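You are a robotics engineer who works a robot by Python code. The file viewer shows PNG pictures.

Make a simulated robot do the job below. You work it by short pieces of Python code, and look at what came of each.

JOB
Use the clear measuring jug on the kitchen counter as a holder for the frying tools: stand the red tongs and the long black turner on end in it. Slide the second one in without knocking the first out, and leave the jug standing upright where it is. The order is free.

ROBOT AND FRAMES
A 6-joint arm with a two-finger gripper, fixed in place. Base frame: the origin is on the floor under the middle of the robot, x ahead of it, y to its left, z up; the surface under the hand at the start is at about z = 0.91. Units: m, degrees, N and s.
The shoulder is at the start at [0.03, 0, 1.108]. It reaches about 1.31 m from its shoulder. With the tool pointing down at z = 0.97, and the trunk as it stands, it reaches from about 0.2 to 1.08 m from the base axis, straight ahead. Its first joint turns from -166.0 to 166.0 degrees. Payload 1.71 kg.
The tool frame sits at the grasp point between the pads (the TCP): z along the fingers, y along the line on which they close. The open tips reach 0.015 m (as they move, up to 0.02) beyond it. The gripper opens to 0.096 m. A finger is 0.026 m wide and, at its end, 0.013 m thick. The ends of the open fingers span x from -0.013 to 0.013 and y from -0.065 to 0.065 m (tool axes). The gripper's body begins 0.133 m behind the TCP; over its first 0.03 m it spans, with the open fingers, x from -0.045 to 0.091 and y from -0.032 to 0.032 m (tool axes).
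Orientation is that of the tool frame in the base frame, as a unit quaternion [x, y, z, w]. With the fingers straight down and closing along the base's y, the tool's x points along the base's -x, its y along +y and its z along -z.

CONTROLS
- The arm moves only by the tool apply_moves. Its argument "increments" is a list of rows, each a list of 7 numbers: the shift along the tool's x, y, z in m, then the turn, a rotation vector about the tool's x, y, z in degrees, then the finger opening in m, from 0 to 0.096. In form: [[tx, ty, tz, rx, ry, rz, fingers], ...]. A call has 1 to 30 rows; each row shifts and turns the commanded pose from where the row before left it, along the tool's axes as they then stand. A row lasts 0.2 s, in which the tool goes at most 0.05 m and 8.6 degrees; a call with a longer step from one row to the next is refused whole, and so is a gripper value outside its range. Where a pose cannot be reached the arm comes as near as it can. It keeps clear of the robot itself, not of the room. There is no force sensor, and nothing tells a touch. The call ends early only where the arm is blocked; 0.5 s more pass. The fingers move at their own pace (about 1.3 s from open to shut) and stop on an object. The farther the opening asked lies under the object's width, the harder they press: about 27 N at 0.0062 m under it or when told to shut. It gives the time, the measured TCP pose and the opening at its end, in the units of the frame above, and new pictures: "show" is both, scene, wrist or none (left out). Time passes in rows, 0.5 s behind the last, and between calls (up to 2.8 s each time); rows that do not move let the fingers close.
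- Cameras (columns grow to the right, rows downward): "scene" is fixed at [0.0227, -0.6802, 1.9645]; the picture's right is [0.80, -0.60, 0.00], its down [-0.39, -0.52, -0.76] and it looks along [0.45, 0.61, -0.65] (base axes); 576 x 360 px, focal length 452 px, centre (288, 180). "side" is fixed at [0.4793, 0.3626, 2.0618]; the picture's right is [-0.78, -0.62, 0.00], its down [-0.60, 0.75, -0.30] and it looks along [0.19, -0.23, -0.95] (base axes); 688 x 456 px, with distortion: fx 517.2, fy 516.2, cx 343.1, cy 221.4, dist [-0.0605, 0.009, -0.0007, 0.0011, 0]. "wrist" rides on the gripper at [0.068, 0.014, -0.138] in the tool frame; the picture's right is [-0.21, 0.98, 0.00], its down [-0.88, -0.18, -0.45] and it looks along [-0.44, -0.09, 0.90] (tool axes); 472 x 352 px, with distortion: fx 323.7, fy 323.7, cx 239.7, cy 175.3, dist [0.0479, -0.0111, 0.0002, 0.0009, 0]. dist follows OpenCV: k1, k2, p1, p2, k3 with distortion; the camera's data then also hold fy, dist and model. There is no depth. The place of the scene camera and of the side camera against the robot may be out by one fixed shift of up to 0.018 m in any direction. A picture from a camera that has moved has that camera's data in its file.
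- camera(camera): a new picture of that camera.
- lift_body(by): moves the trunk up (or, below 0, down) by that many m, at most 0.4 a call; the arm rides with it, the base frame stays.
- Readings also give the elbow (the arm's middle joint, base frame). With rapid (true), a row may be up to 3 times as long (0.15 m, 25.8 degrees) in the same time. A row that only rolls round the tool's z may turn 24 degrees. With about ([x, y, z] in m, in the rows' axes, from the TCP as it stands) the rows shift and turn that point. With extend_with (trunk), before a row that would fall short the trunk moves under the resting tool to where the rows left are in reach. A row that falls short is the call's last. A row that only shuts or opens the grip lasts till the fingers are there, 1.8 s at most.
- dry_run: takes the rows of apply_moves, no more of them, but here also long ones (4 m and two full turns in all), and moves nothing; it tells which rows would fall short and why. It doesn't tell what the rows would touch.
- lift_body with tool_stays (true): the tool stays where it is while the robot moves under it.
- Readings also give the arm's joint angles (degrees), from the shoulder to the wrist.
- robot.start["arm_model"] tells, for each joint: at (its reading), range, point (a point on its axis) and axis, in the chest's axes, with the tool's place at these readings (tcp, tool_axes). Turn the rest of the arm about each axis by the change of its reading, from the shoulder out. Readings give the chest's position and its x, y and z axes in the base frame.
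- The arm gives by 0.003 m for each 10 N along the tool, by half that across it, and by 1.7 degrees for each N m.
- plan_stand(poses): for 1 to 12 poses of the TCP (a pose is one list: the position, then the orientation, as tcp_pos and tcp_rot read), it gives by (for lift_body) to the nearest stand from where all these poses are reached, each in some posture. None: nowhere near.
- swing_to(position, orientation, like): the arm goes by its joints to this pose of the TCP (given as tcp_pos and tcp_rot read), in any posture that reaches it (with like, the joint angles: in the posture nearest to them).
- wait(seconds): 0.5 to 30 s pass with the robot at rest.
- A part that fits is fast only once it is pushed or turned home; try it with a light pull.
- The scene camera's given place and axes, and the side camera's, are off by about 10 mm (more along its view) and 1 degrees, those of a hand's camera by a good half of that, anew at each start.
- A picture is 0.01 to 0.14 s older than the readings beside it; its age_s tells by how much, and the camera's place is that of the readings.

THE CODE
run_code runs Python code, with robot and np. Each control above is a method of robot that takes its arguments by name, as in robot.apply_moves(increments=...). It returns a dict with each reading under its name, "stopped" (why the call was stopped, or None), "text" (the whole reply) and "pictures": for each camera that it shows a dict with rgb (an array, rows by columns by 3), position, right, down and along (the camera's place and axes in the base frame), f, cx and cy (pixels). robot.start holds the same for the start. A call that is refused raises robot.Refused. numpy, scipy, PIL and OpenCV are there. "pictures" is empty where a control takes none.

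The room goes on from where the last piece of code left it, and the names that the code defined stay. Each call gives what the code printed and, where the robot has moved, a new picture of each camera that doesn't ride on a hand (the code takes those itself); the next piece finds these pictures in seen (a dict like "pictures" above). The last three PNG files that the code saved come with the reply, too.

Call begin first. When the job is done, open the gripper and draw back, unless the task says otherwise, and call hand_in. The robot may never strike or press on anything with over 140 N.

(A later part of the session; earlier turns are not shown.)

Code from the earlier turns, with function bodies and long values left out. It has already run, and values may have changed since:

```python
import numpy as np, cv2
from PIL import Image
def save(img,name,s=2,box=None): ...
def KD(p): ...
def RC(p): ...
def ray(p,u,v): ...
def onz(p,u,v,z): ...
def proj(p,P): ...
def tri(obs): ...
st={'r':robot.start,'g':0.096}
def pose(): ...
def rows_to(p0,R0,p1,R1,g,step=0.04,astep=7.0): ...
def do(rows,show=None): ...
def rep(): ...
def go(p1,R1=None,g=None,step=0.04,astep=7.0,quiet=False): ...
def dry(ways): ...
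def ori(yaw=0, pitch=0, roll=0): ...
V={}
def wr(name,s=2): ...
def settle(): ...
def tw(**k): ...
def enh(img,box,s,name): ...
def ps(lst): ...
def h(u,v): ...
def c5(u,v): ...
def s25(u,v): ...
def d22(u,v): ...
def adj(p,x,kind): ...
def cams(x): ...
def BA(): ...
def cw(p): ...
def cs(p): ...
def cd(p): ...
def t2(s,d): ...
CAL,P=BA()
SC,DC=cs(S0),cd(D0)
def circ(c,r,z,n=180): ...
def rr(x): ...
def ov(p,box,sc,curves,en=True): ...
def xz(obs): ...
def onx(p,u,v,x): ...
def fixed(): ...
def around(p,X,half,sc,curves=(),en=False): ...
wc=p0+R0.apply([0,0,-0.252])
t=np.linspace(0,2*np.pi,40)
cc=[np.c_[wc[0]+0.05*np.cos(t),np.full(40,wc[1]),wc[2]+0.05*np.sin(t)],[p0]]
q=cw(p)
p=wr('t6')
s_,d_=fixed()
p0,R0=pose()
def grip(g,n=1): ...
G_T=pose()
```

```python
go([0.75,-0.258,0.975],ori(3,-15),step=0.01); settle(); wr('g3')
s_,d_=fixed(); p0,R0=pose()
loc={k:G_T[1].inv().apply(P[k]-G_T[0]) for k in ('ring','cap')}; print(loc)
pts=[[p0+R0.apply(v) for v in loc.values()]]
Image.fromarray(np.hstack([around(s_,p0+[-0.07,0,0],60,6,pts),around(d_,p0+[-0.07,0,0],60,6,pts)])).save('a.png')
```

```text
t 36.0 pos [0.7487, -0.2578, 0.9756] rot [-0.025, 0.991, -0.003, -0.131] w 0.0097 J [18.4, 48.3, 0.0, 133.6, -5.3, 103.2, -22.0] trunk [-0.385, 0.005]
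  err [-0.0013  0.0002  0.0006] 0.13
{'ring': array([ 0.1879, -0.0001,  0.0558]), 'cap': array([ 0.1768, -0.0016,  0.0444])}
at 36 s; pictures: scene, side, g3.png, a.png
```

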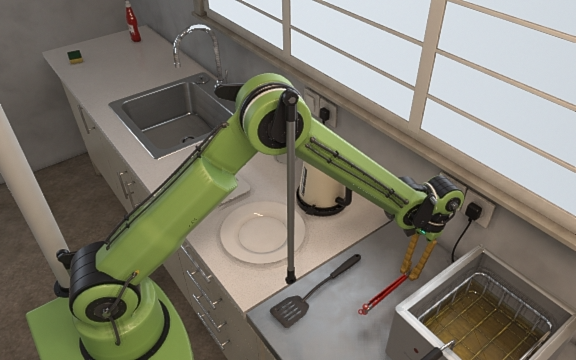

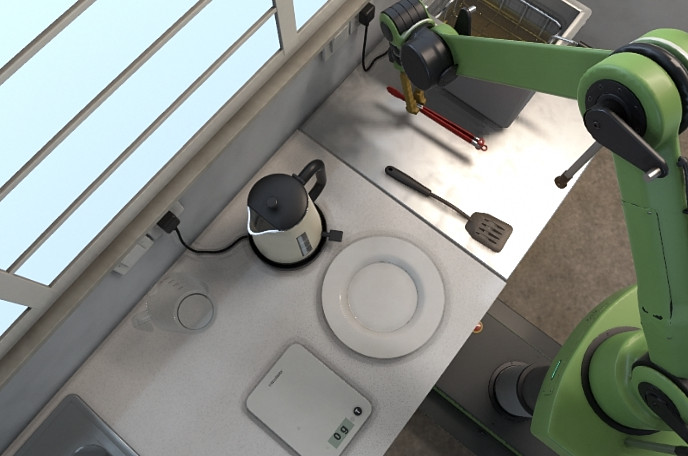

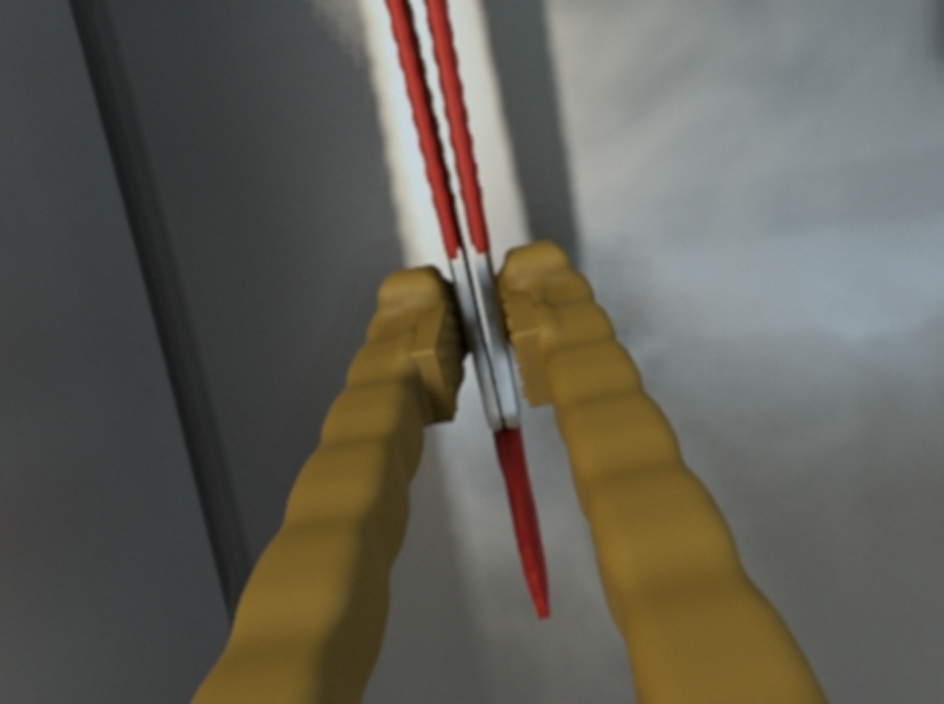

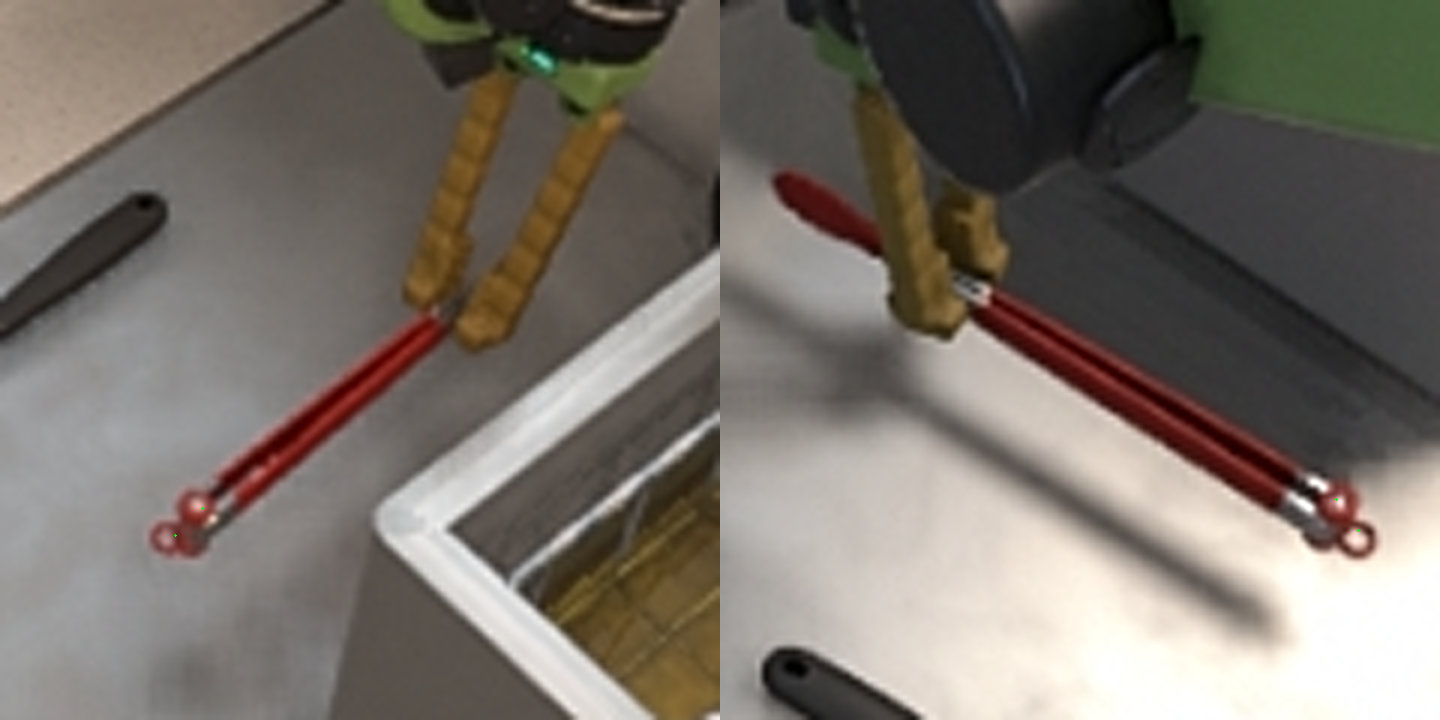

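```python
ways=[([0.70,-0.22,1.16],ori(3,-15)),([0.66,-0.05,1.27],ori(0,0)),([0.62,0.20,1.31],ori(0,20)),([0.64,0.4365,1.31],ori(0,50)),([0.70,0.4365,1.31],ori(0,80))]
dry(ways)
for p1,R1 in ways:
    if not go(p1,R1,step=0.03,astep=4): break
settle(); wr('g4')
s_,d_=fixed(); p0,R0=pose()
pts=[[p0+R0.apply(v) for v in loc.values()]]
Image.fromarray(np.hstack([around(s_,p0+[0,0,-0.1],70,5,pts),around(d_,p0+[0,0,-0.1],70,5,pts)])).save('a.png')
```

```text
every row is in reach
t 38.3 pos [0.7024, -0.2192, 1.1583] rot [-0.025, 0.991, -0.004, -0.131] w 0.0 J [16.7, 30.2, 0.0, 120.7, -5.0, 103.3, -20.2] trunk [-0.385, 0.005]
  err [ 0.0024  0.0008 -0.0017] 0.14
t 40.2 pos [0.658, -0.0508, 1.2734] rot [-0.003, 1.0, 0.0, -0.002] w 0.0 J [4.8, 9.4, 0.0, 112.5, 0.2, 89.3, -5.1] trunk [-0.385, 0.005]
  err [-0.002  -0.0008  0.0034] 0.41
t 42.5 pos [0.6208, 0.1996, 1.3069] rot [0.001, 0.985, -0.001, 0.175] w 0.0 J [-22.7, -1.1, 0.0, 111.0, -8.6, 70.6, 24.2] trunk [-0.385, 0.005]
  err [ 0.0008 -0.0004 -0.0031] 0.22
t 44.5 pos [0.6408, 0.4377, 1.312] rot [0.001, 0.905, 0.001, 0.425] w 0.0 J [-48.1, 10.2, 0.0, 119.9, -42.8, 58.6, 60.8] trunk [-0.385, 0.005]
  err [0.0008 0.0012 0.002 ] 0.35
t 46.5 pos [0.699, 0.437, 1.3092] rot [-0.003, 0.767, 0.002, 0.641] w 0.0 J [-47.5, 19.5, 0.0, 135.2, -77.4, 47.9, 81.4] trunk [-0.385, 0.005]
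  err [-0.001   0.0005 -0.0008] 0.47
at 47 s; pictures: scene, side, g4.png, a.png
```

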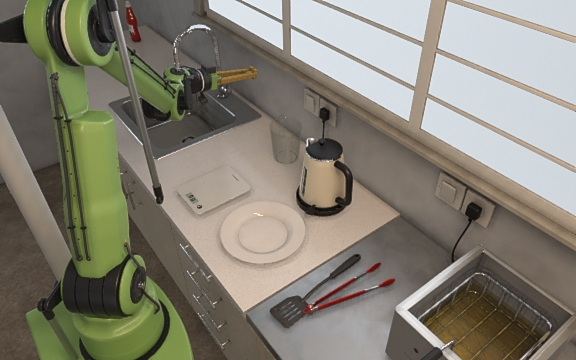

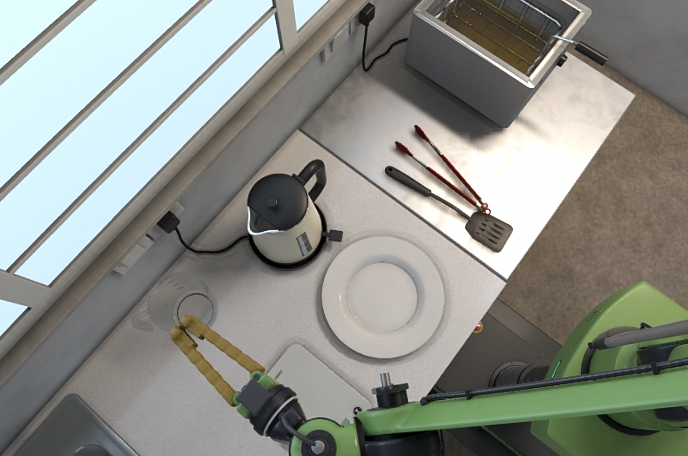

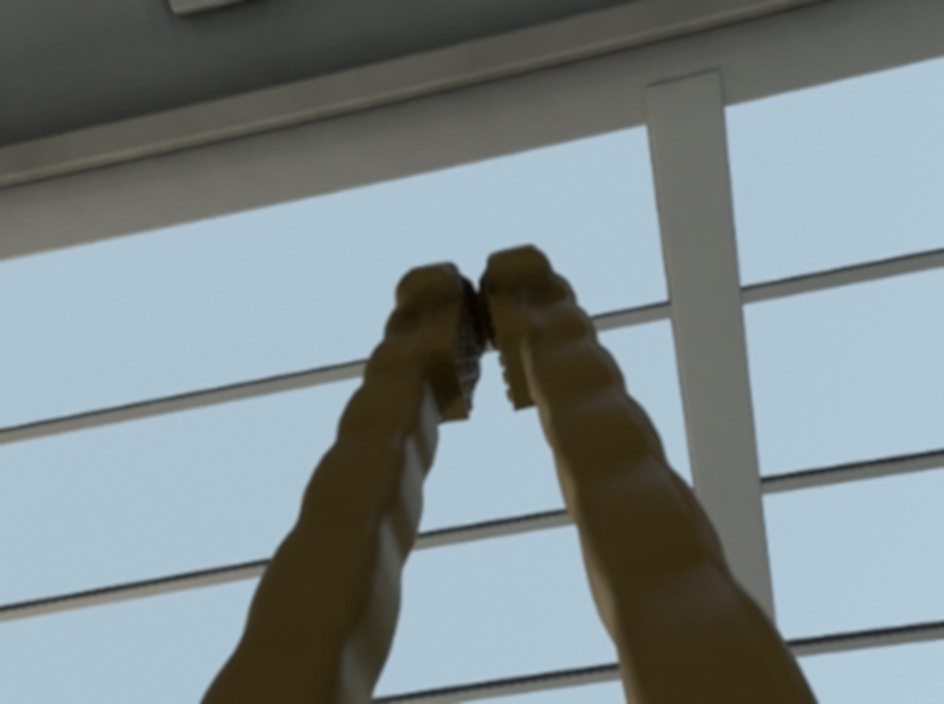

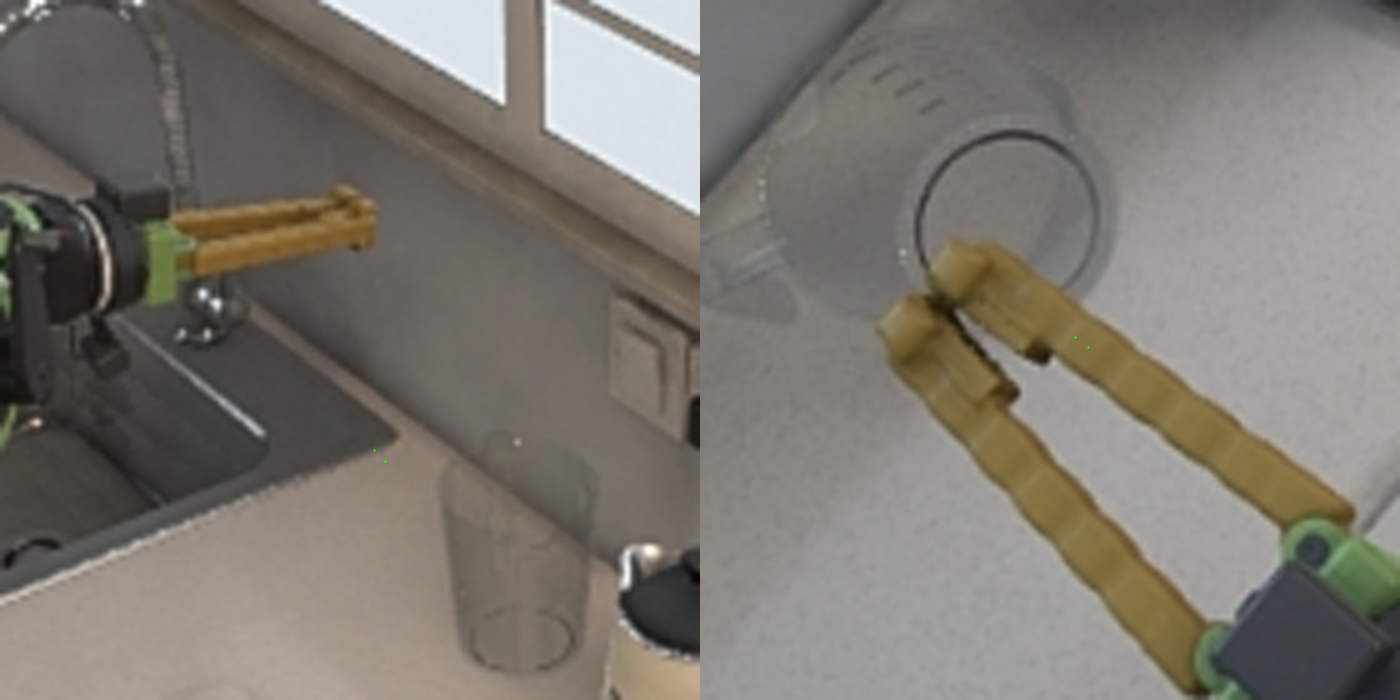

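```python
p0,R0=pose()
grid=[[p0+R0.apply([0.0,y,z]) for y in (-0.03,0.03) for z in np.arange(-0.03,0.021,0.01)],[p0+R0.apply([0,0,z]) for z in (0,0.015)]]
A=around(d_,p0,25,14,grid)
q=cw(V['g4']); 
g2=[[p0+R0.apply([x,0,z]) for x in (-0.013,0,0.013) for z in (-0.02,-0.01,0,0.01,0.015,0.02)]]
qq=dict(q); qq['rgb']=np.clip((q['rgb']/255.)**0.55*255,0,255).astype(np.uint8)
B=around(qq,p0,70,5,g2)
Image.fromarray(np.hstack([A,B])).save('a.png')
Image.fromarray(np.hstack([ov(s_,(260,235,410,345),5,[],False),ov(d_,(375,115,525,265),5,[],False)[::1][:550]])).save('b.png')
save(d_['rgb'],'c.png',6,(375,115,525,265))
```

```text
at 47 s; pictures: a.png, b.png, c.png
```

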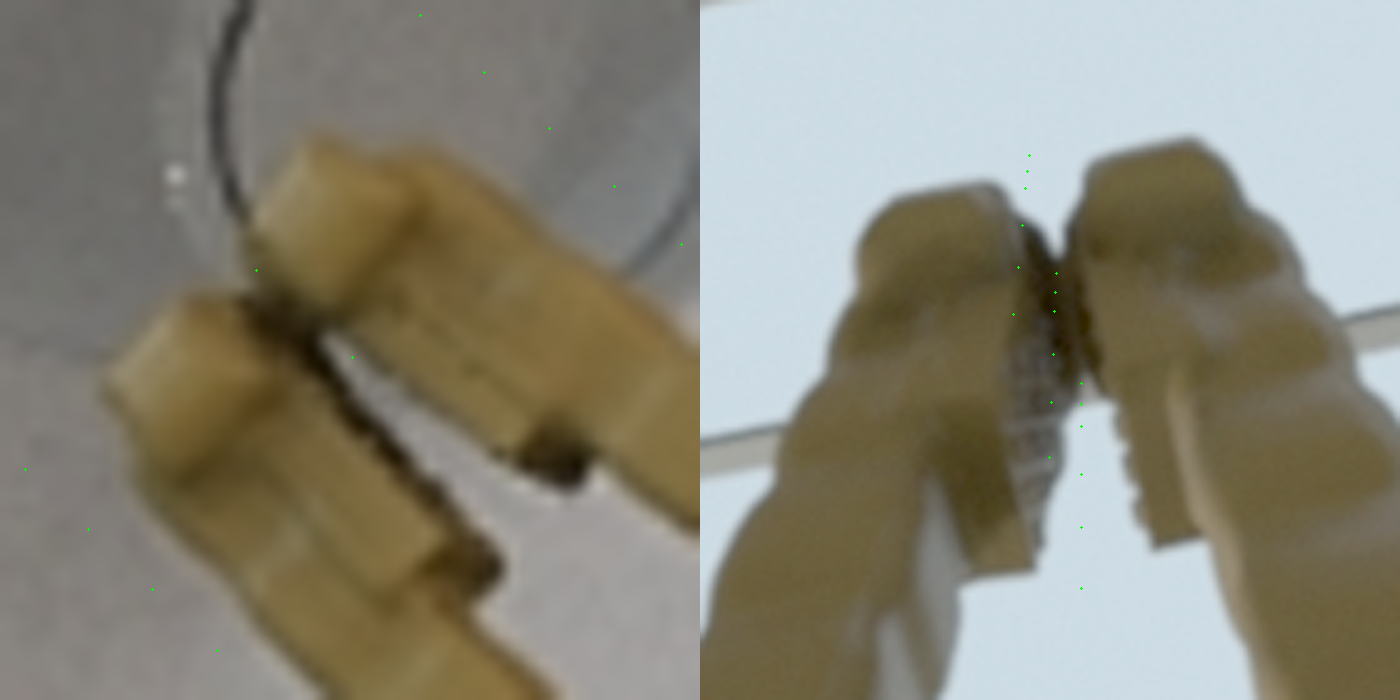

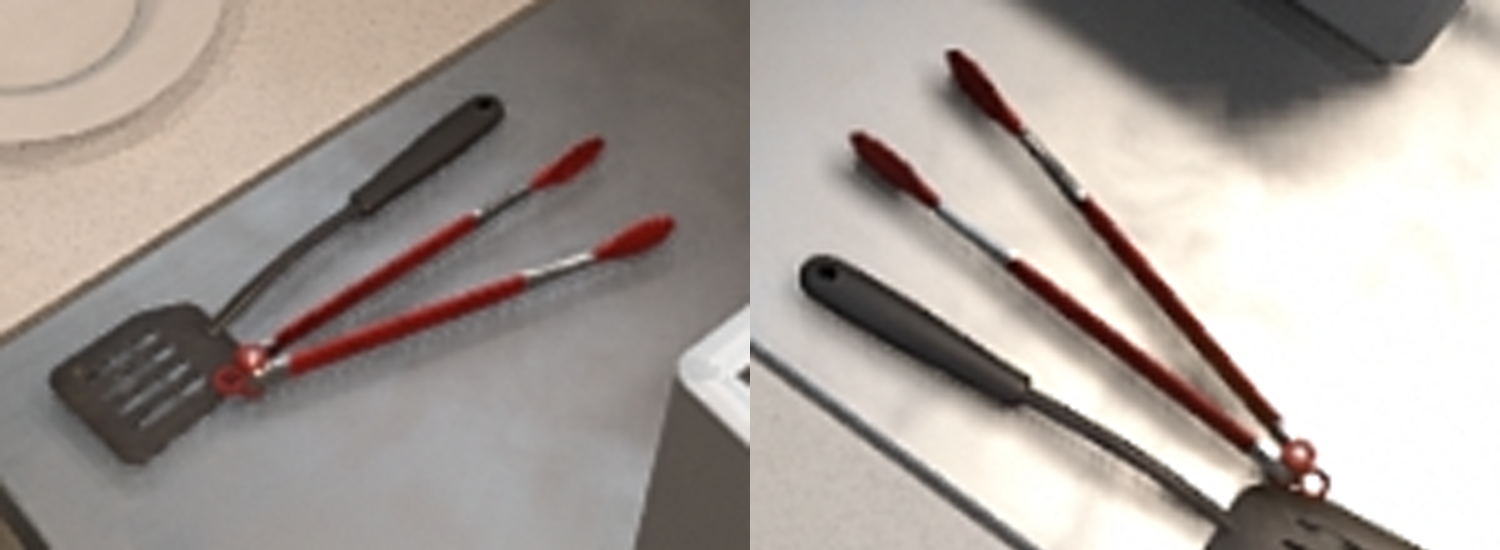

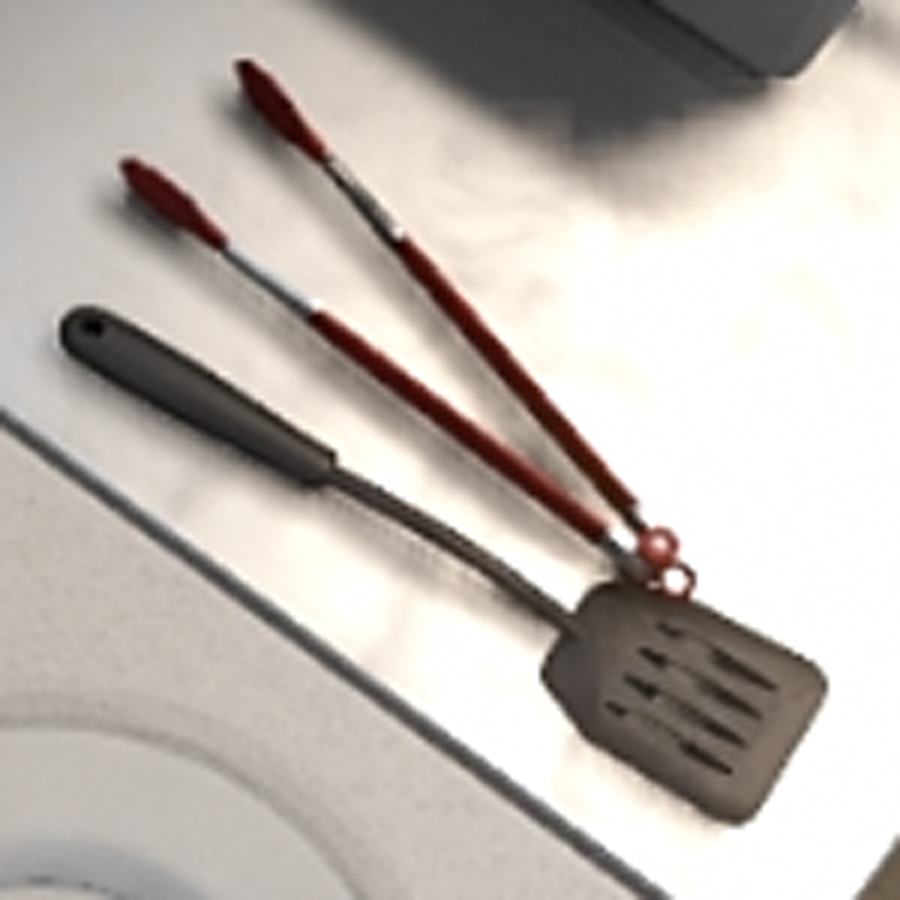

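```python
st['g']=0.096
ways=[([0.64,0.4365,1.31],ori(0,45)),([0.62,0.20,1.30],ori(0,10)),([0.62,-0.02,1.22],ori(0,-15))]
for p1,R1 in ways:
    if not go(p1,R1,quiet=True): break
settle(); rep(); wr('u1')
dry([([0.58,-0.14,1.10],ori(0,-15)),([0.55,-0.20,1.06],ori(20,-5))])
go([0.58,-0.14,1.10],ori(0,-15)); settle(); wr('u2')
```

```text
t 52.3 pos [0.62, -0.0187, 1.2211] rot [-0.002, 0.992, -0.002, -0.127] w 0.0959 J [1.6, 15.0, 0.0, 119.3, -0.7, 103.7, -1.9] trunk [-0.385, 0.005]
every row is in reach
t 53.7 pos [0.5772, -0.1392, 1.101] rot [0.001, 0.991, 0.002, -0.131] w 0.0959 J [13.4, 21.6, 0.0, 135.2, -3.1, 103.8, -13.7] trunk [-0.385, 0.005]
  err [-0.0028  0.0008  0.001 ] 0.26
at 54 s; pictures: scene, side, u1.png, u2.png
```

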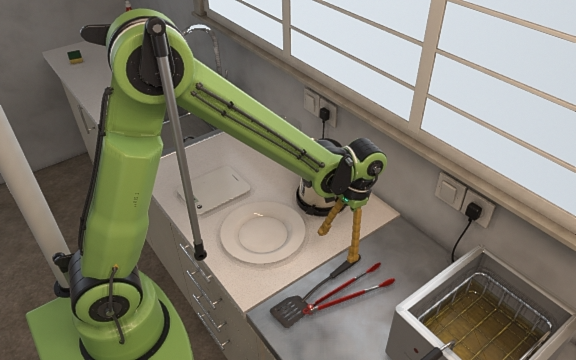

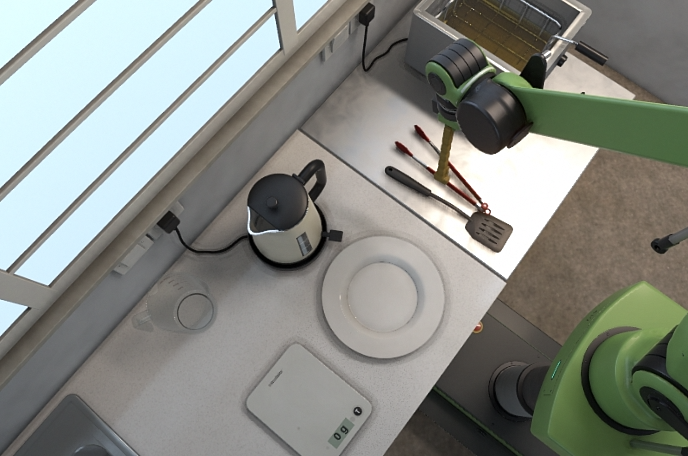

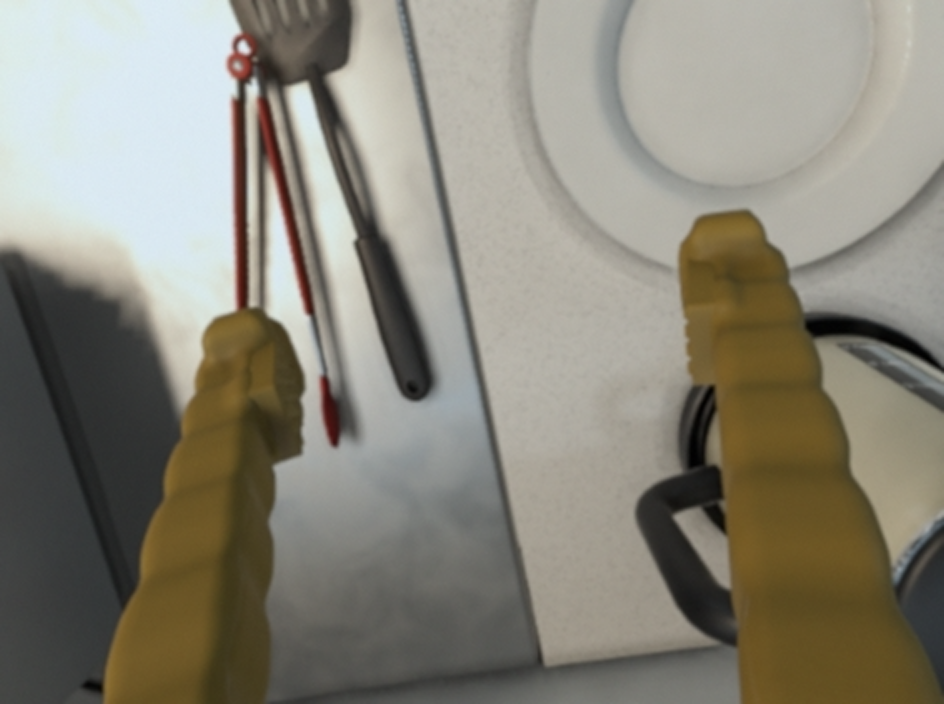

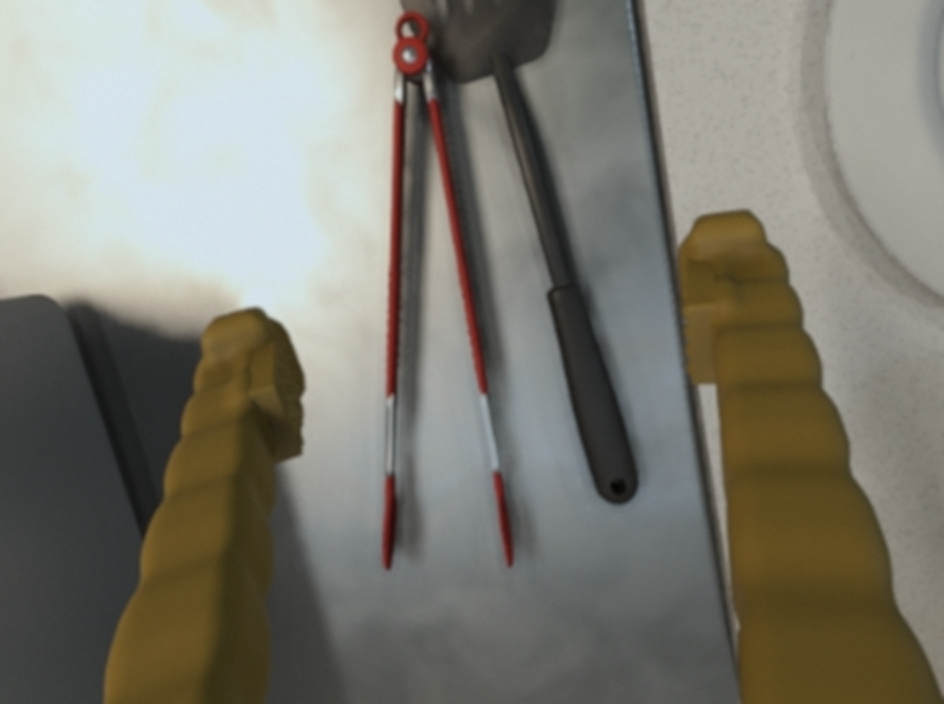

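```python
dry([([0.55,-0.04,1.03],ori(-70,25))])
go([0.55,-0.04,1.05],ori(-70,25)); settle(); wr('u3')
s_,d_=fixed(); V['S1']=s_;V['D1']=d_
```

```text
every row is in reach
t 57.0 pos [0.553, -0.04, 1.0484] rot [0.56, 0.8, -0.123, 0.176] w 0.0959 J [-7.4, 17.9, 0.0, 152.0, -24.6, 83.9, 78.9] trunk [-0.385, 0.005]
  err [ 0.003   0.     -0.0016] 0.2
at 57 s; pictures: scene, side, u3.png
```

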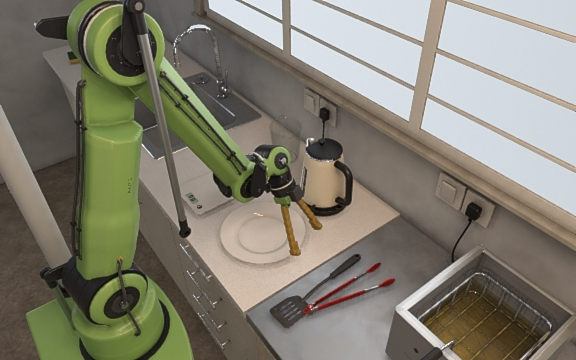

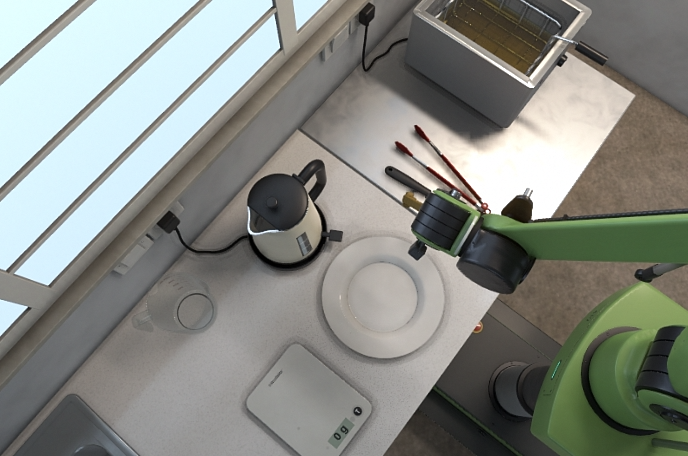

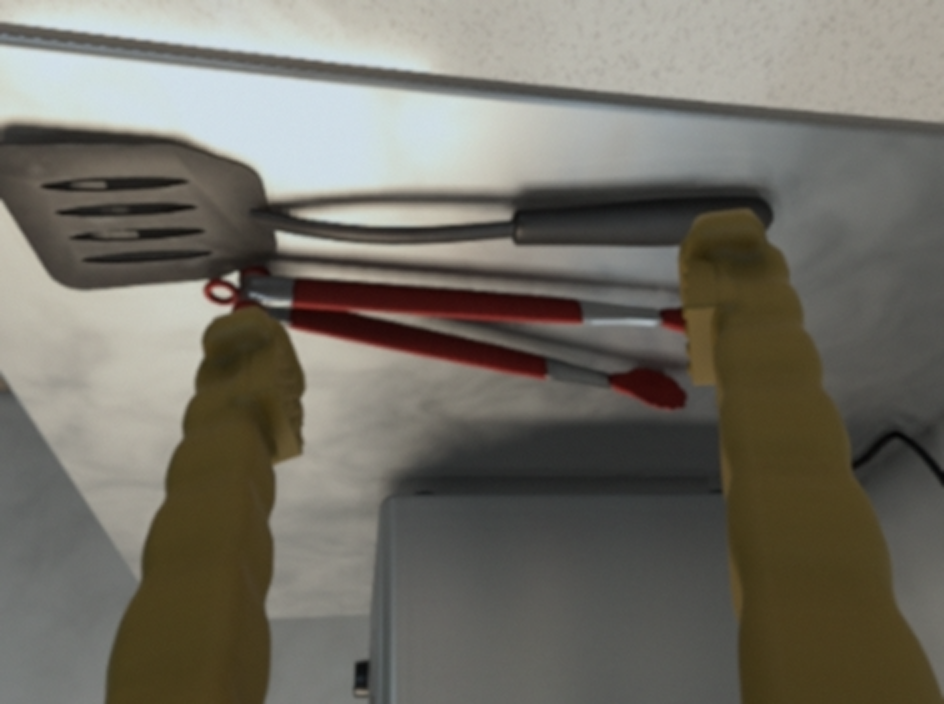

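```python
def tw(**k): return tri([((cw(V[n]) if n not in('S1','D1') else V[n]),u/2,v/2) for n,(u,v) in k.items()])
Q={}
for k,o in dict(ring=dict(u1=(244,46),u2=(412,28),u3=(223,291)),
  redA0=dict(u1=(262,98),u2=(434,102),u3=(294,294)),redA1=dict(u1=(308,314),u2=(483,393),u3=(581,312)),
  redB0=dict(u1=(238,98),u2=(399,104),u3=(291,319)),redB1=dict(u2=(390,396),u3=(546,368)),
  tipB=dict(u2=(388,569),u3=(686,400)),tipA=dict(u1=(335,446),u2=(510,567)),
  hneck=dict(u1=(366,238),u2=(563,288),u3=(515,229)),broot=dict(u1=(312,68),u2=(500,62),u3=(255,214)),hole=dict(u1=(413,385),u2=(618,486))).items():
    Q[k],e=tw(**o); print(k,Q[k],e)
def ony(p,u,v,P0,P1):
    # intersect with the vertical plane through P0,P1
    o,d=ray(p,u,v); n=np.cross(P1-P0,[0,0,1]); return o+d*((P0-o)@n)/(d@n)
q=cw(V['u3'])
print('armA edges',[ony(q,u/2,v/2,Q['redA0'],Q['redA1']) for u,v in [(400,285),(400,314),(560,299),(560,322),(620,305),(620,325)]])
print('neck',[ony(q,u/2,v/2,Q['broot'],Q['hneck']) for u,v in [(280,221),(320,229),(360,234),(400,235),(450,233),(500,230)]])
q2=cw(V['u2'])
print('neck width',onz(q2,528/2,170/2,0.926),onz(q2,545/2,166/2,0.926))
print('handle width',onz(q2,553/2,310/2,0.92),onz(q2,585/2,303/2,0.92),onz(q2,587/2,450/2,0.92),onz(q2,629/2,440/2,0.92))
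print('blade',[onz(DC,375+u/6,115+v/6,0.913) for u,v in [(828,675),(742,826),(600,585),(542,672),(62,315)]])
for th in (35,45,50,55):
    print(th,ps([([0.55,-0.165,0.93],ori(-4,th))]),ps([([0.535,-0.117,0.93],ori(5,th))]))
```

```text
ring [ 0.4552 -0.1602  0.9207] [0.0008, 0.0015, 0.0023]
redA0 [ 0.4887 -0.1566  0.9236] [0.001, 0.0006, 0.0016]
redA1 [ 0.6337 -0.1629  0.9218] [0.002, 0.0002, 0.0019]
redB0 [ 0.4862 -0.1724  0.9252] [0.0015, 0.0008, 0.0018]
redB1 [ 0.6274 -0.2119  0.9201] [0.0009, 0.0009]
tipB [ 0.7227 -0.2344  0.9245] [0.0007, 0.0007]
tipA [ 0.7296 -0.1669  0.9283] [0.0004, 0.0004]
hneck [ 0.5888 -0.1116  0.9193] [0.0004, 0.001, 0.0013]
broot [ 0.4738 -0.1227  0.908 ] [0.0013, 0.0006, 0.0007]
hole [ 0.6967 -0.1021  0.9216] [0.0004, 0.0004]
armA edges [array([ 0.5408, -0.1588,  0.9112]), array([ 0.5407, -0.1588,  0.9311]), array([ 0.6256, -0.1625,  0.9121]), array([ 0.6228, -0.1624,  0.9288]), array([ 0.6593, -0.164 ,  0.9131]), array([ 0.6559, -0.1638,  0.9278])]
neck [array([ 0.4856, -0.1216,  0.9123]), array([ 0.5034, -0.1199,  0.9179]), array([ 0.5209, -0.1182,  0.9215]), array([ 0.5384, -0.1165,  0.9224]), array([ 0.5606, -0.1143,  0.9214]), array([ 0.5833, -0.1121,  0.9198])]
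neck width [ 0.528  -0.1187  0.926 ] [ 0.5279 -0.1104  0.926 ]
handle width [ 0.5978 -0.1189  0.92  ] [ 0.5974 -0.1024  0.92  ] [ 0.675  -0.1149  0.92  ] [ 0.6734 -0.0924  0.92  ]
blade [array([ 0.3871, -0.1703,  0.913 ]), array([ 0.38  , -0.0982,  0.913 ]), array([ 0.4779, -0.1451,  0.913 ]), array([ 0.4754, -0.1011,  0.913 ]), array([ 0.7122, -0.1046,  0.913 ])]
35 by: -0.1 by: -0.1
45 by: -0.2 by: -0.2
50 by: -0.2 by: -0.2
55 by: -0.2 by: -0.2
at 57 s; pictures: scene, side
```

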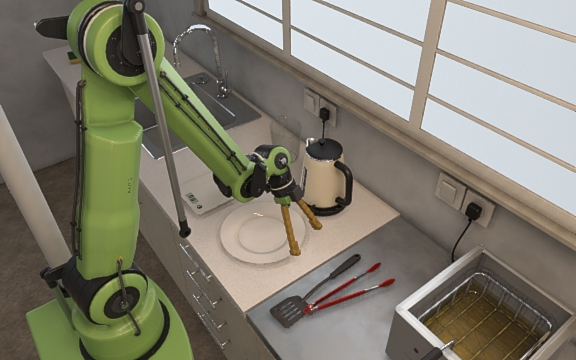

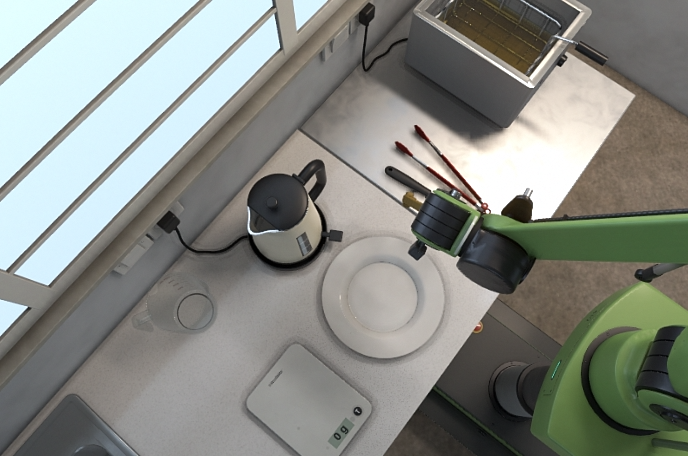

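```python
go([0.62,-0.12,1.06],ori(-8,15),g=0.045)
st['r']=robot.lift_body(by=-0.19,tool_stays=True); rep(); print(st['r']['stopped'])
for th in (35,45,50):
    print('theta',th)
    dry([([0.58,-0.172,1.0],ori(-9,th)),([0.55,-0.174,0.97],ori(-9,th)),([0.55,-0.174,0.922],ori(-9,th)),([0.56,-0.174,0.97],ori(-9,th)),([0.64,-0.17,1.0],ori(-9,th)),([0.68,-0.15,1.15],ori(0,0))])
    dry([([0.58,-0.12,1.0],ori(5,th)),([0.53,-0.117,0.97],ori(5,th)),([0.53,-0.117,0.922],ori(5,th)),([0.54,-0.117,0.97],ori(5,th)),([0.64,-0.12,1.0],ori(5,th)),([0.68,-0.12,1.15],ori(0,0))])
```

```text
t 59.8 pos [0.618, -0.1196, 1.0594] rot [0.067, 0.989, -0.01, 0.129] w 0.0451 J [12.3, 18.2, 0.0, 145.8, 1.2, 74.3, -4.7] trunk [-0.385, 0.005]
  err [-0.002   0.0004 -0.0006] 0.3
t 63.1 pos [0.618, -0.12, 1.0606] rot [0.068, 0.989, -0.012, 0.129] w 0.0451 J [12.3, 1.0, 0.0, 118.1, 1.1, 74.3, -4.5] trunk [-0.195, 0.195]
None
theta 35
every row is in reach
would fall short: row 1, 2, 3, 4 (row 1: the arm would meet the robot's body; short by 0.03 m and 10.0 degrees; another posture of the arm reaches the last pose; with extend_with the robot looks for a place from which the rows are in reach)
theta 45
would fall short: row 1, 2, 3, 4 (row 1: the arm would meet the robot's body; short by 0.053 m and 18.0 degrees; another posture of the arm reaches the last pose; with extend_with the robot looks for a place from which the rows are in reach)
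would fall short: row 1, 2, 3, 4, 5 (row 1: the arm would meet the robot's body; short by 0.047 m and 21.0 degrees; another posture of the arm reaches the last pose; with extend_with the robot looks for a place from which the rows are in reach)
theta 50
would fall short: row 1, 2, 3, 4, 5 (row 1: the arm would meet the robot's body; short by 0.06 m and 24.0 degrees; another posture of the arm reaches the last pose; with extend_with the robot looks for a place from which the rows are in reach)
would fall short: row 1, 2, 3, 4, 5 (row 1: the arm would meet the robot's body; short by 0.051 m and 26.0 degrees; another posture of the arm reaches the last pose; with extend_with the robot looks for a place from which the rows are in reach)
at 63 s; pictures: scene, side
```

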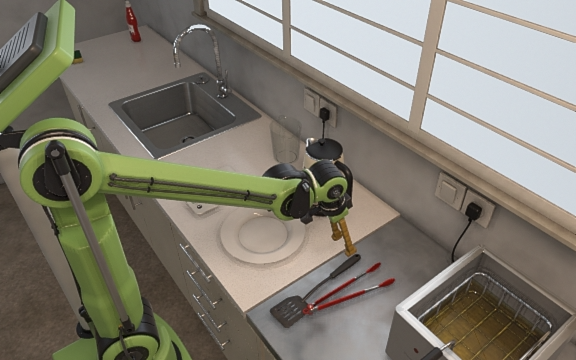

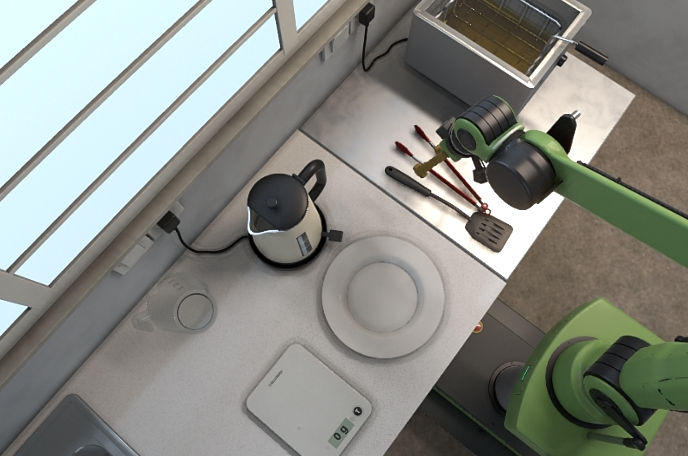

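```python
RT=ori(-8.5,35)
dry([([0.63,-0.26,1.0],RT),([0.61,-0.26,0.92],RT)])
go([0.63,-0.26,1.0],RT,g=0.016); go([0.61,-0.26,0.936],RT,step=0.015); settle()
def rel(d,n=1):
    p0,R0=pose(); v=R0.inv().apply(np.array(d,float)/n); return do([[*map(float,v),0,0,0,st['g']]]*n)
z=pose()[0][2]; print(z); lag=0
for i in range(9):
    rel([0,0,-0.002]); settle(); p0,R0=pose(); print(i,p0,round(p0[2]-z,4),st['r']['tcp_rot'],st['r']['gripper_width'])
    lag=max(0,lag+0.002+(p0[2]-z)); z=p0[2]
    if lag>0.0028: break
wr('touch')
```

```text
every row is in reach
t 64.4 pos [0.6277, -0.2599, 0.9989] rot [0.071, 0.951, -0.019, 0.301] w 0.016 J [28.9, 6.8, 0.0, 132.7, 14.7, 56.8, -24.7] trunk [-0.195, 0.195]
  err [-0.0023  0.0001 -0.0011] 0.4
t 65.9 pos [0.6125, -0.2592, 0.9333] rot [0.072, 0.951, -0.021, 0.3] w 0.016 J [29.6, 12.5, 0.0, 143.2, 14.8, 56.9, -25.4] trunk [-0.195, 0.195]
  err [ 0.0025  0.0008 -0.0027] 0.21
0.9334
0 [ 0.6116 -0.2596  0.9329] -0.0005 [0.072, 0.951, -0.021, 0.299] 0.016
1 [ 0.6119 -0.2598  0.9304] -0.0025 [0.071, 0.951, -0.021, 0.299] 0.016
2 [ 0.6119 -0.2598  0.9302] -0.0002 [0.071, 0.951, -0.021, 0.301] 0.016
at 70 s; pictures: scene, side, touch.png
```

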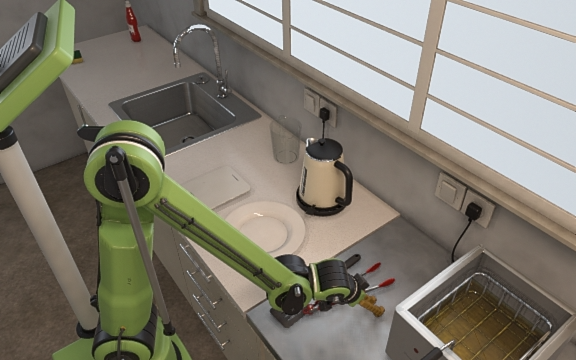

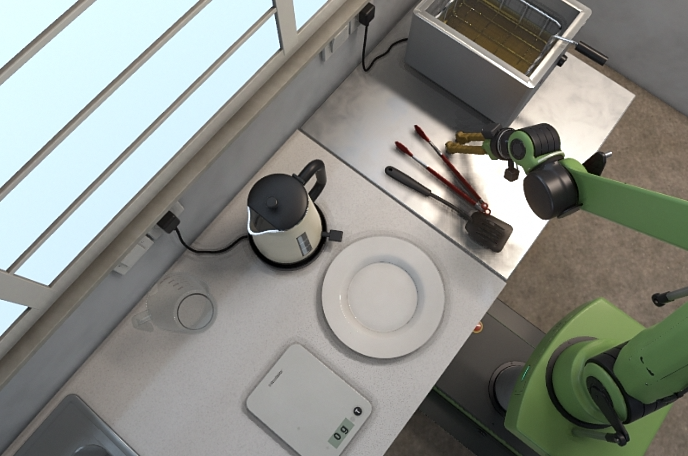

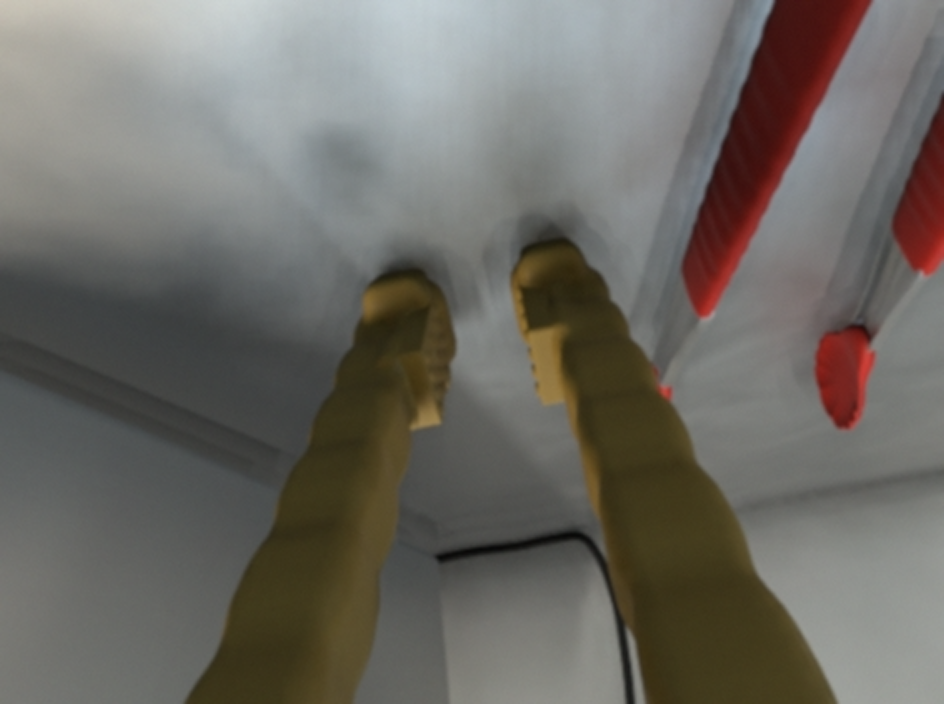

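```python
for i in range(2):
    rel([0,0,-0.002]); settle(); p0,R0=pose(); print(i,p0,st['r']['tcp_rot'],st['r']['gripper_width'])
wr('touch')
for i in range(4):
    rel([0,0,0.002]); settle(); p0,R0=pose(); print('up',i,p0,st['r']['tcp_rot'],st['r']['gripper_width'])
```

```text
0 [ 0.6119 -0.2598  0.9301] [0.071, 0.951, -0.021, 0.301] 0.016
1 [ 0.6118 -0.2598  0.93  ] [0.071, 0.95, -0.022, 0.302] 0.016
up 0 [ 0.6118 -0.2598  0.9301] [0.071, 0.951, -0.022, 0.301] 0.016
up 1 [ 0.6119 -0.2598  0.9303] [0.071, 0.951, -0.021, 0.3] 0.016
up 2 [ 0.6117 -0.2598  0.9304] [0.071, 0.951, -0.021, 0.299] 0.016
up 3 [ 0.6116 -0.2593  0.9332] [0.072, 0.951, -0.021, 0.299] 0.016
at 75 s; pictures: scene, side, touch.png
```

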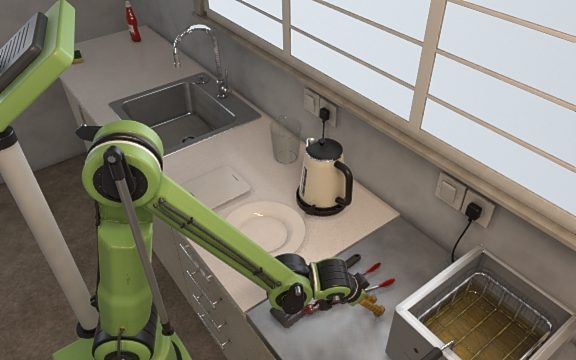

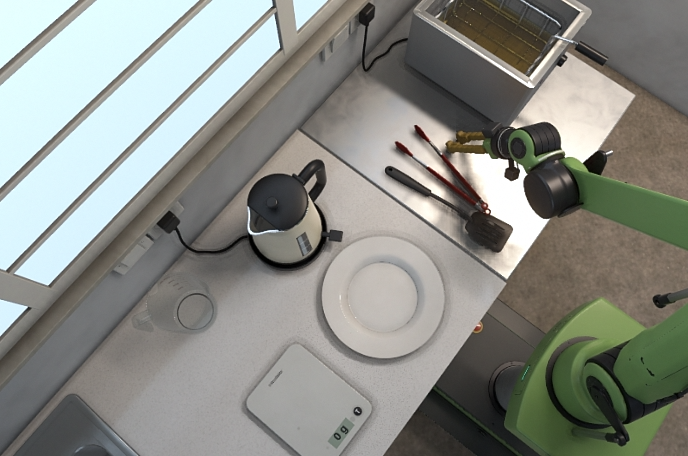

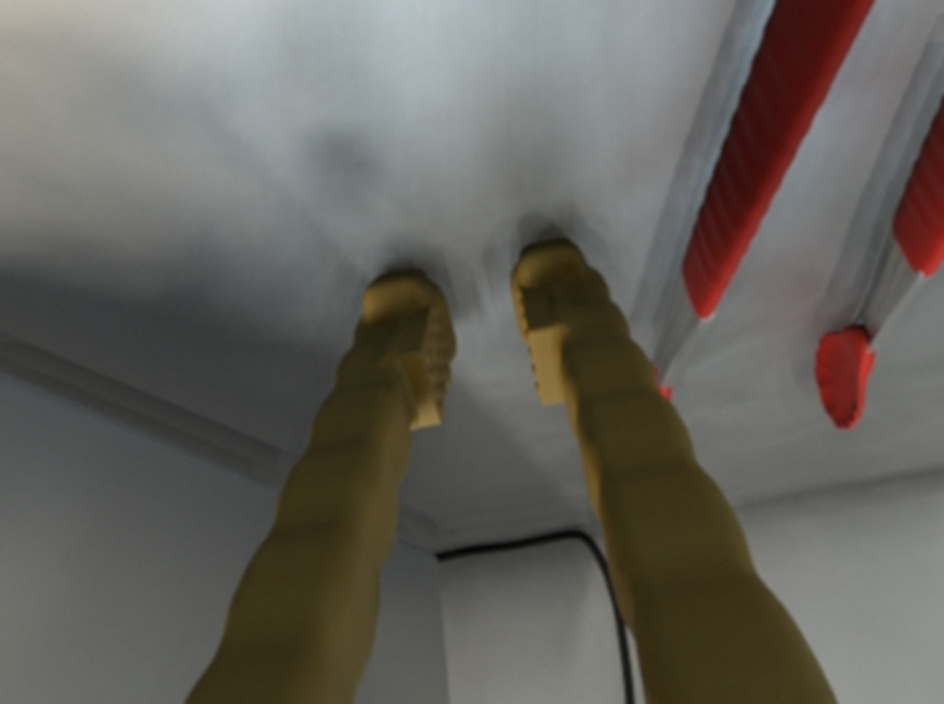

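```python
def fine(p1,R1,**k):
    ok=go(p1,R1,quiet=True,**k); settle()
    p,R=pose()
    if ok and (np.linalg.norm(p-p1)>0.0012 or np.degrees((R.inv()*R1).magnitude())>0.5):
        ok=go(p1,R1,quiet=True); settle()
    rep(); return ok
go([0.61,-0.26,0.985],RT,quiet=True); go([0.56,-0.176,0.98],RT,g=0.05,step=0.025,quiet=True)
GP=np.array([0.540,-0.1729,0.9312])
fine(GP+[0,0,0.035],RT)
p=wr('u4'); q=cw(p)
gp=[[GP+RT.apply([x,y,0.01]) for x in (-0.013,0,0.013) for y in (-0.04,-0.025,0,0.025,0.04)]]
Image.fromarray(ov(q,(0,0,472,352),2,gp+[[Q[k] for k in ('redA0','redA1','redB0','redB1','tipA','tipB','hneck')]],False)).save('u4.png')
for k,uv in (('redA1',None),('redB1',None),('tipA',None),('tipB',None)): print(k,proj(q,Q[k])*2)
```

```text
t 79.6 pos [0.5416, -0.1735, 0.9657] rot [0.068, 0.951, -0.02, 0.301] w 0.05 J [23.7, -2.1, 0.0, 139.4, 11.2, 55.6, -19.0] trunk [-0.195, 0.195]
redA1 [[565.3812 342.7972]]
redB1 [[440.7368 363.3606]]
tipA [[598.2009 439.4527]]
tipB [[467.503  456.3607]]
at 80 s; pictures: scene, side, u4.png
```

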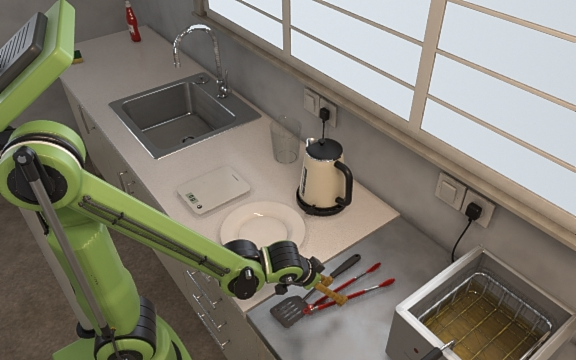

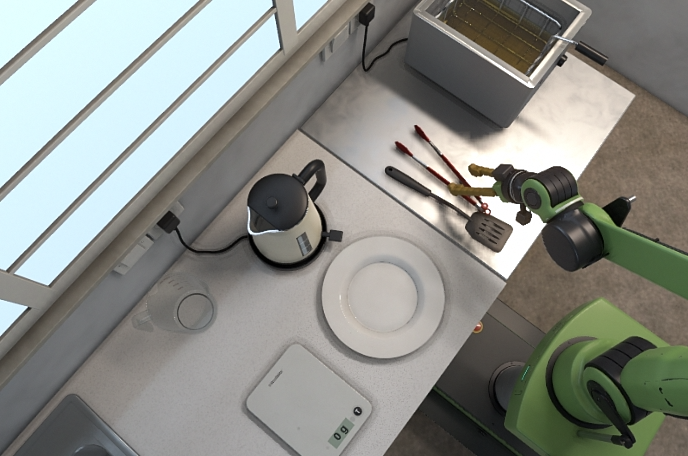

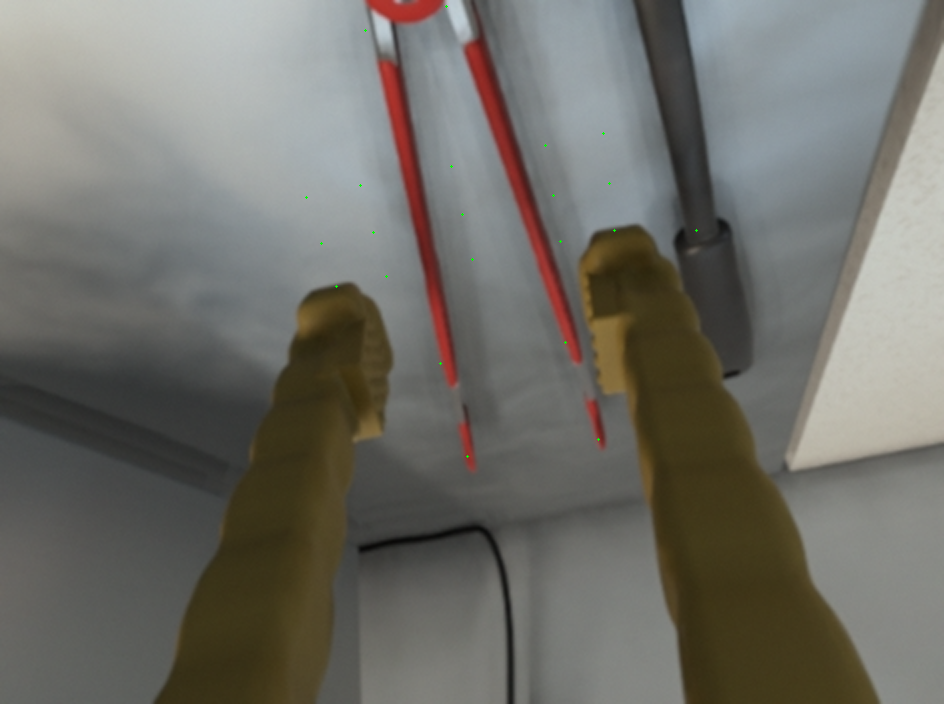

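```python
GP=np.array([0.540,-0.1722,0.9315])
fine(GP,RT,step=0.008); wr('u5')
grip(0.025,3); grip(0.0,3); settle(); rep(); wr('u6'); G_T=pose()
```

```text
t 82.9 pos [0.54, -0.1721, 0.9332] rot [0.073, 0.951, -0.023, 0.3] w 0.05 J [23.2, 2.7, 0.0, 146.2, 10.5, 55.4, -17.7] trunk [-0.195, 0.195]
t 84.3 pos [0.5403, -0.1722, 0.9329] rot [0.073, 0.951, -0.023, 0.3] w 0.0262 J [23.1, 2.8, 0.0, 146.2, 10.3, 55.5, -17.5] trunk [-0.195, 0.195]
t 86.1 pos [0.5403, -0.1731, 0.9336] rot [0.073, 0.952, -0.023, 0.296] w 0.0131 J [23.2, 2.7, 0.0, 145.9, 10.2, 55.8, -17.6] trunk [-0.195, 0.195]
t 86.6 pos [0.5404, -0.173, 0.9336] rot [0.073, 0.952, -0.024, 0.297] w 0.0131 J [23.2, 2.7, 0.0, 145.9, 10.1, 55.7, -17.5] trunk [-0.195, 0.195]
at 87 s; pictures: scene, side, u5.png, u6.png
```

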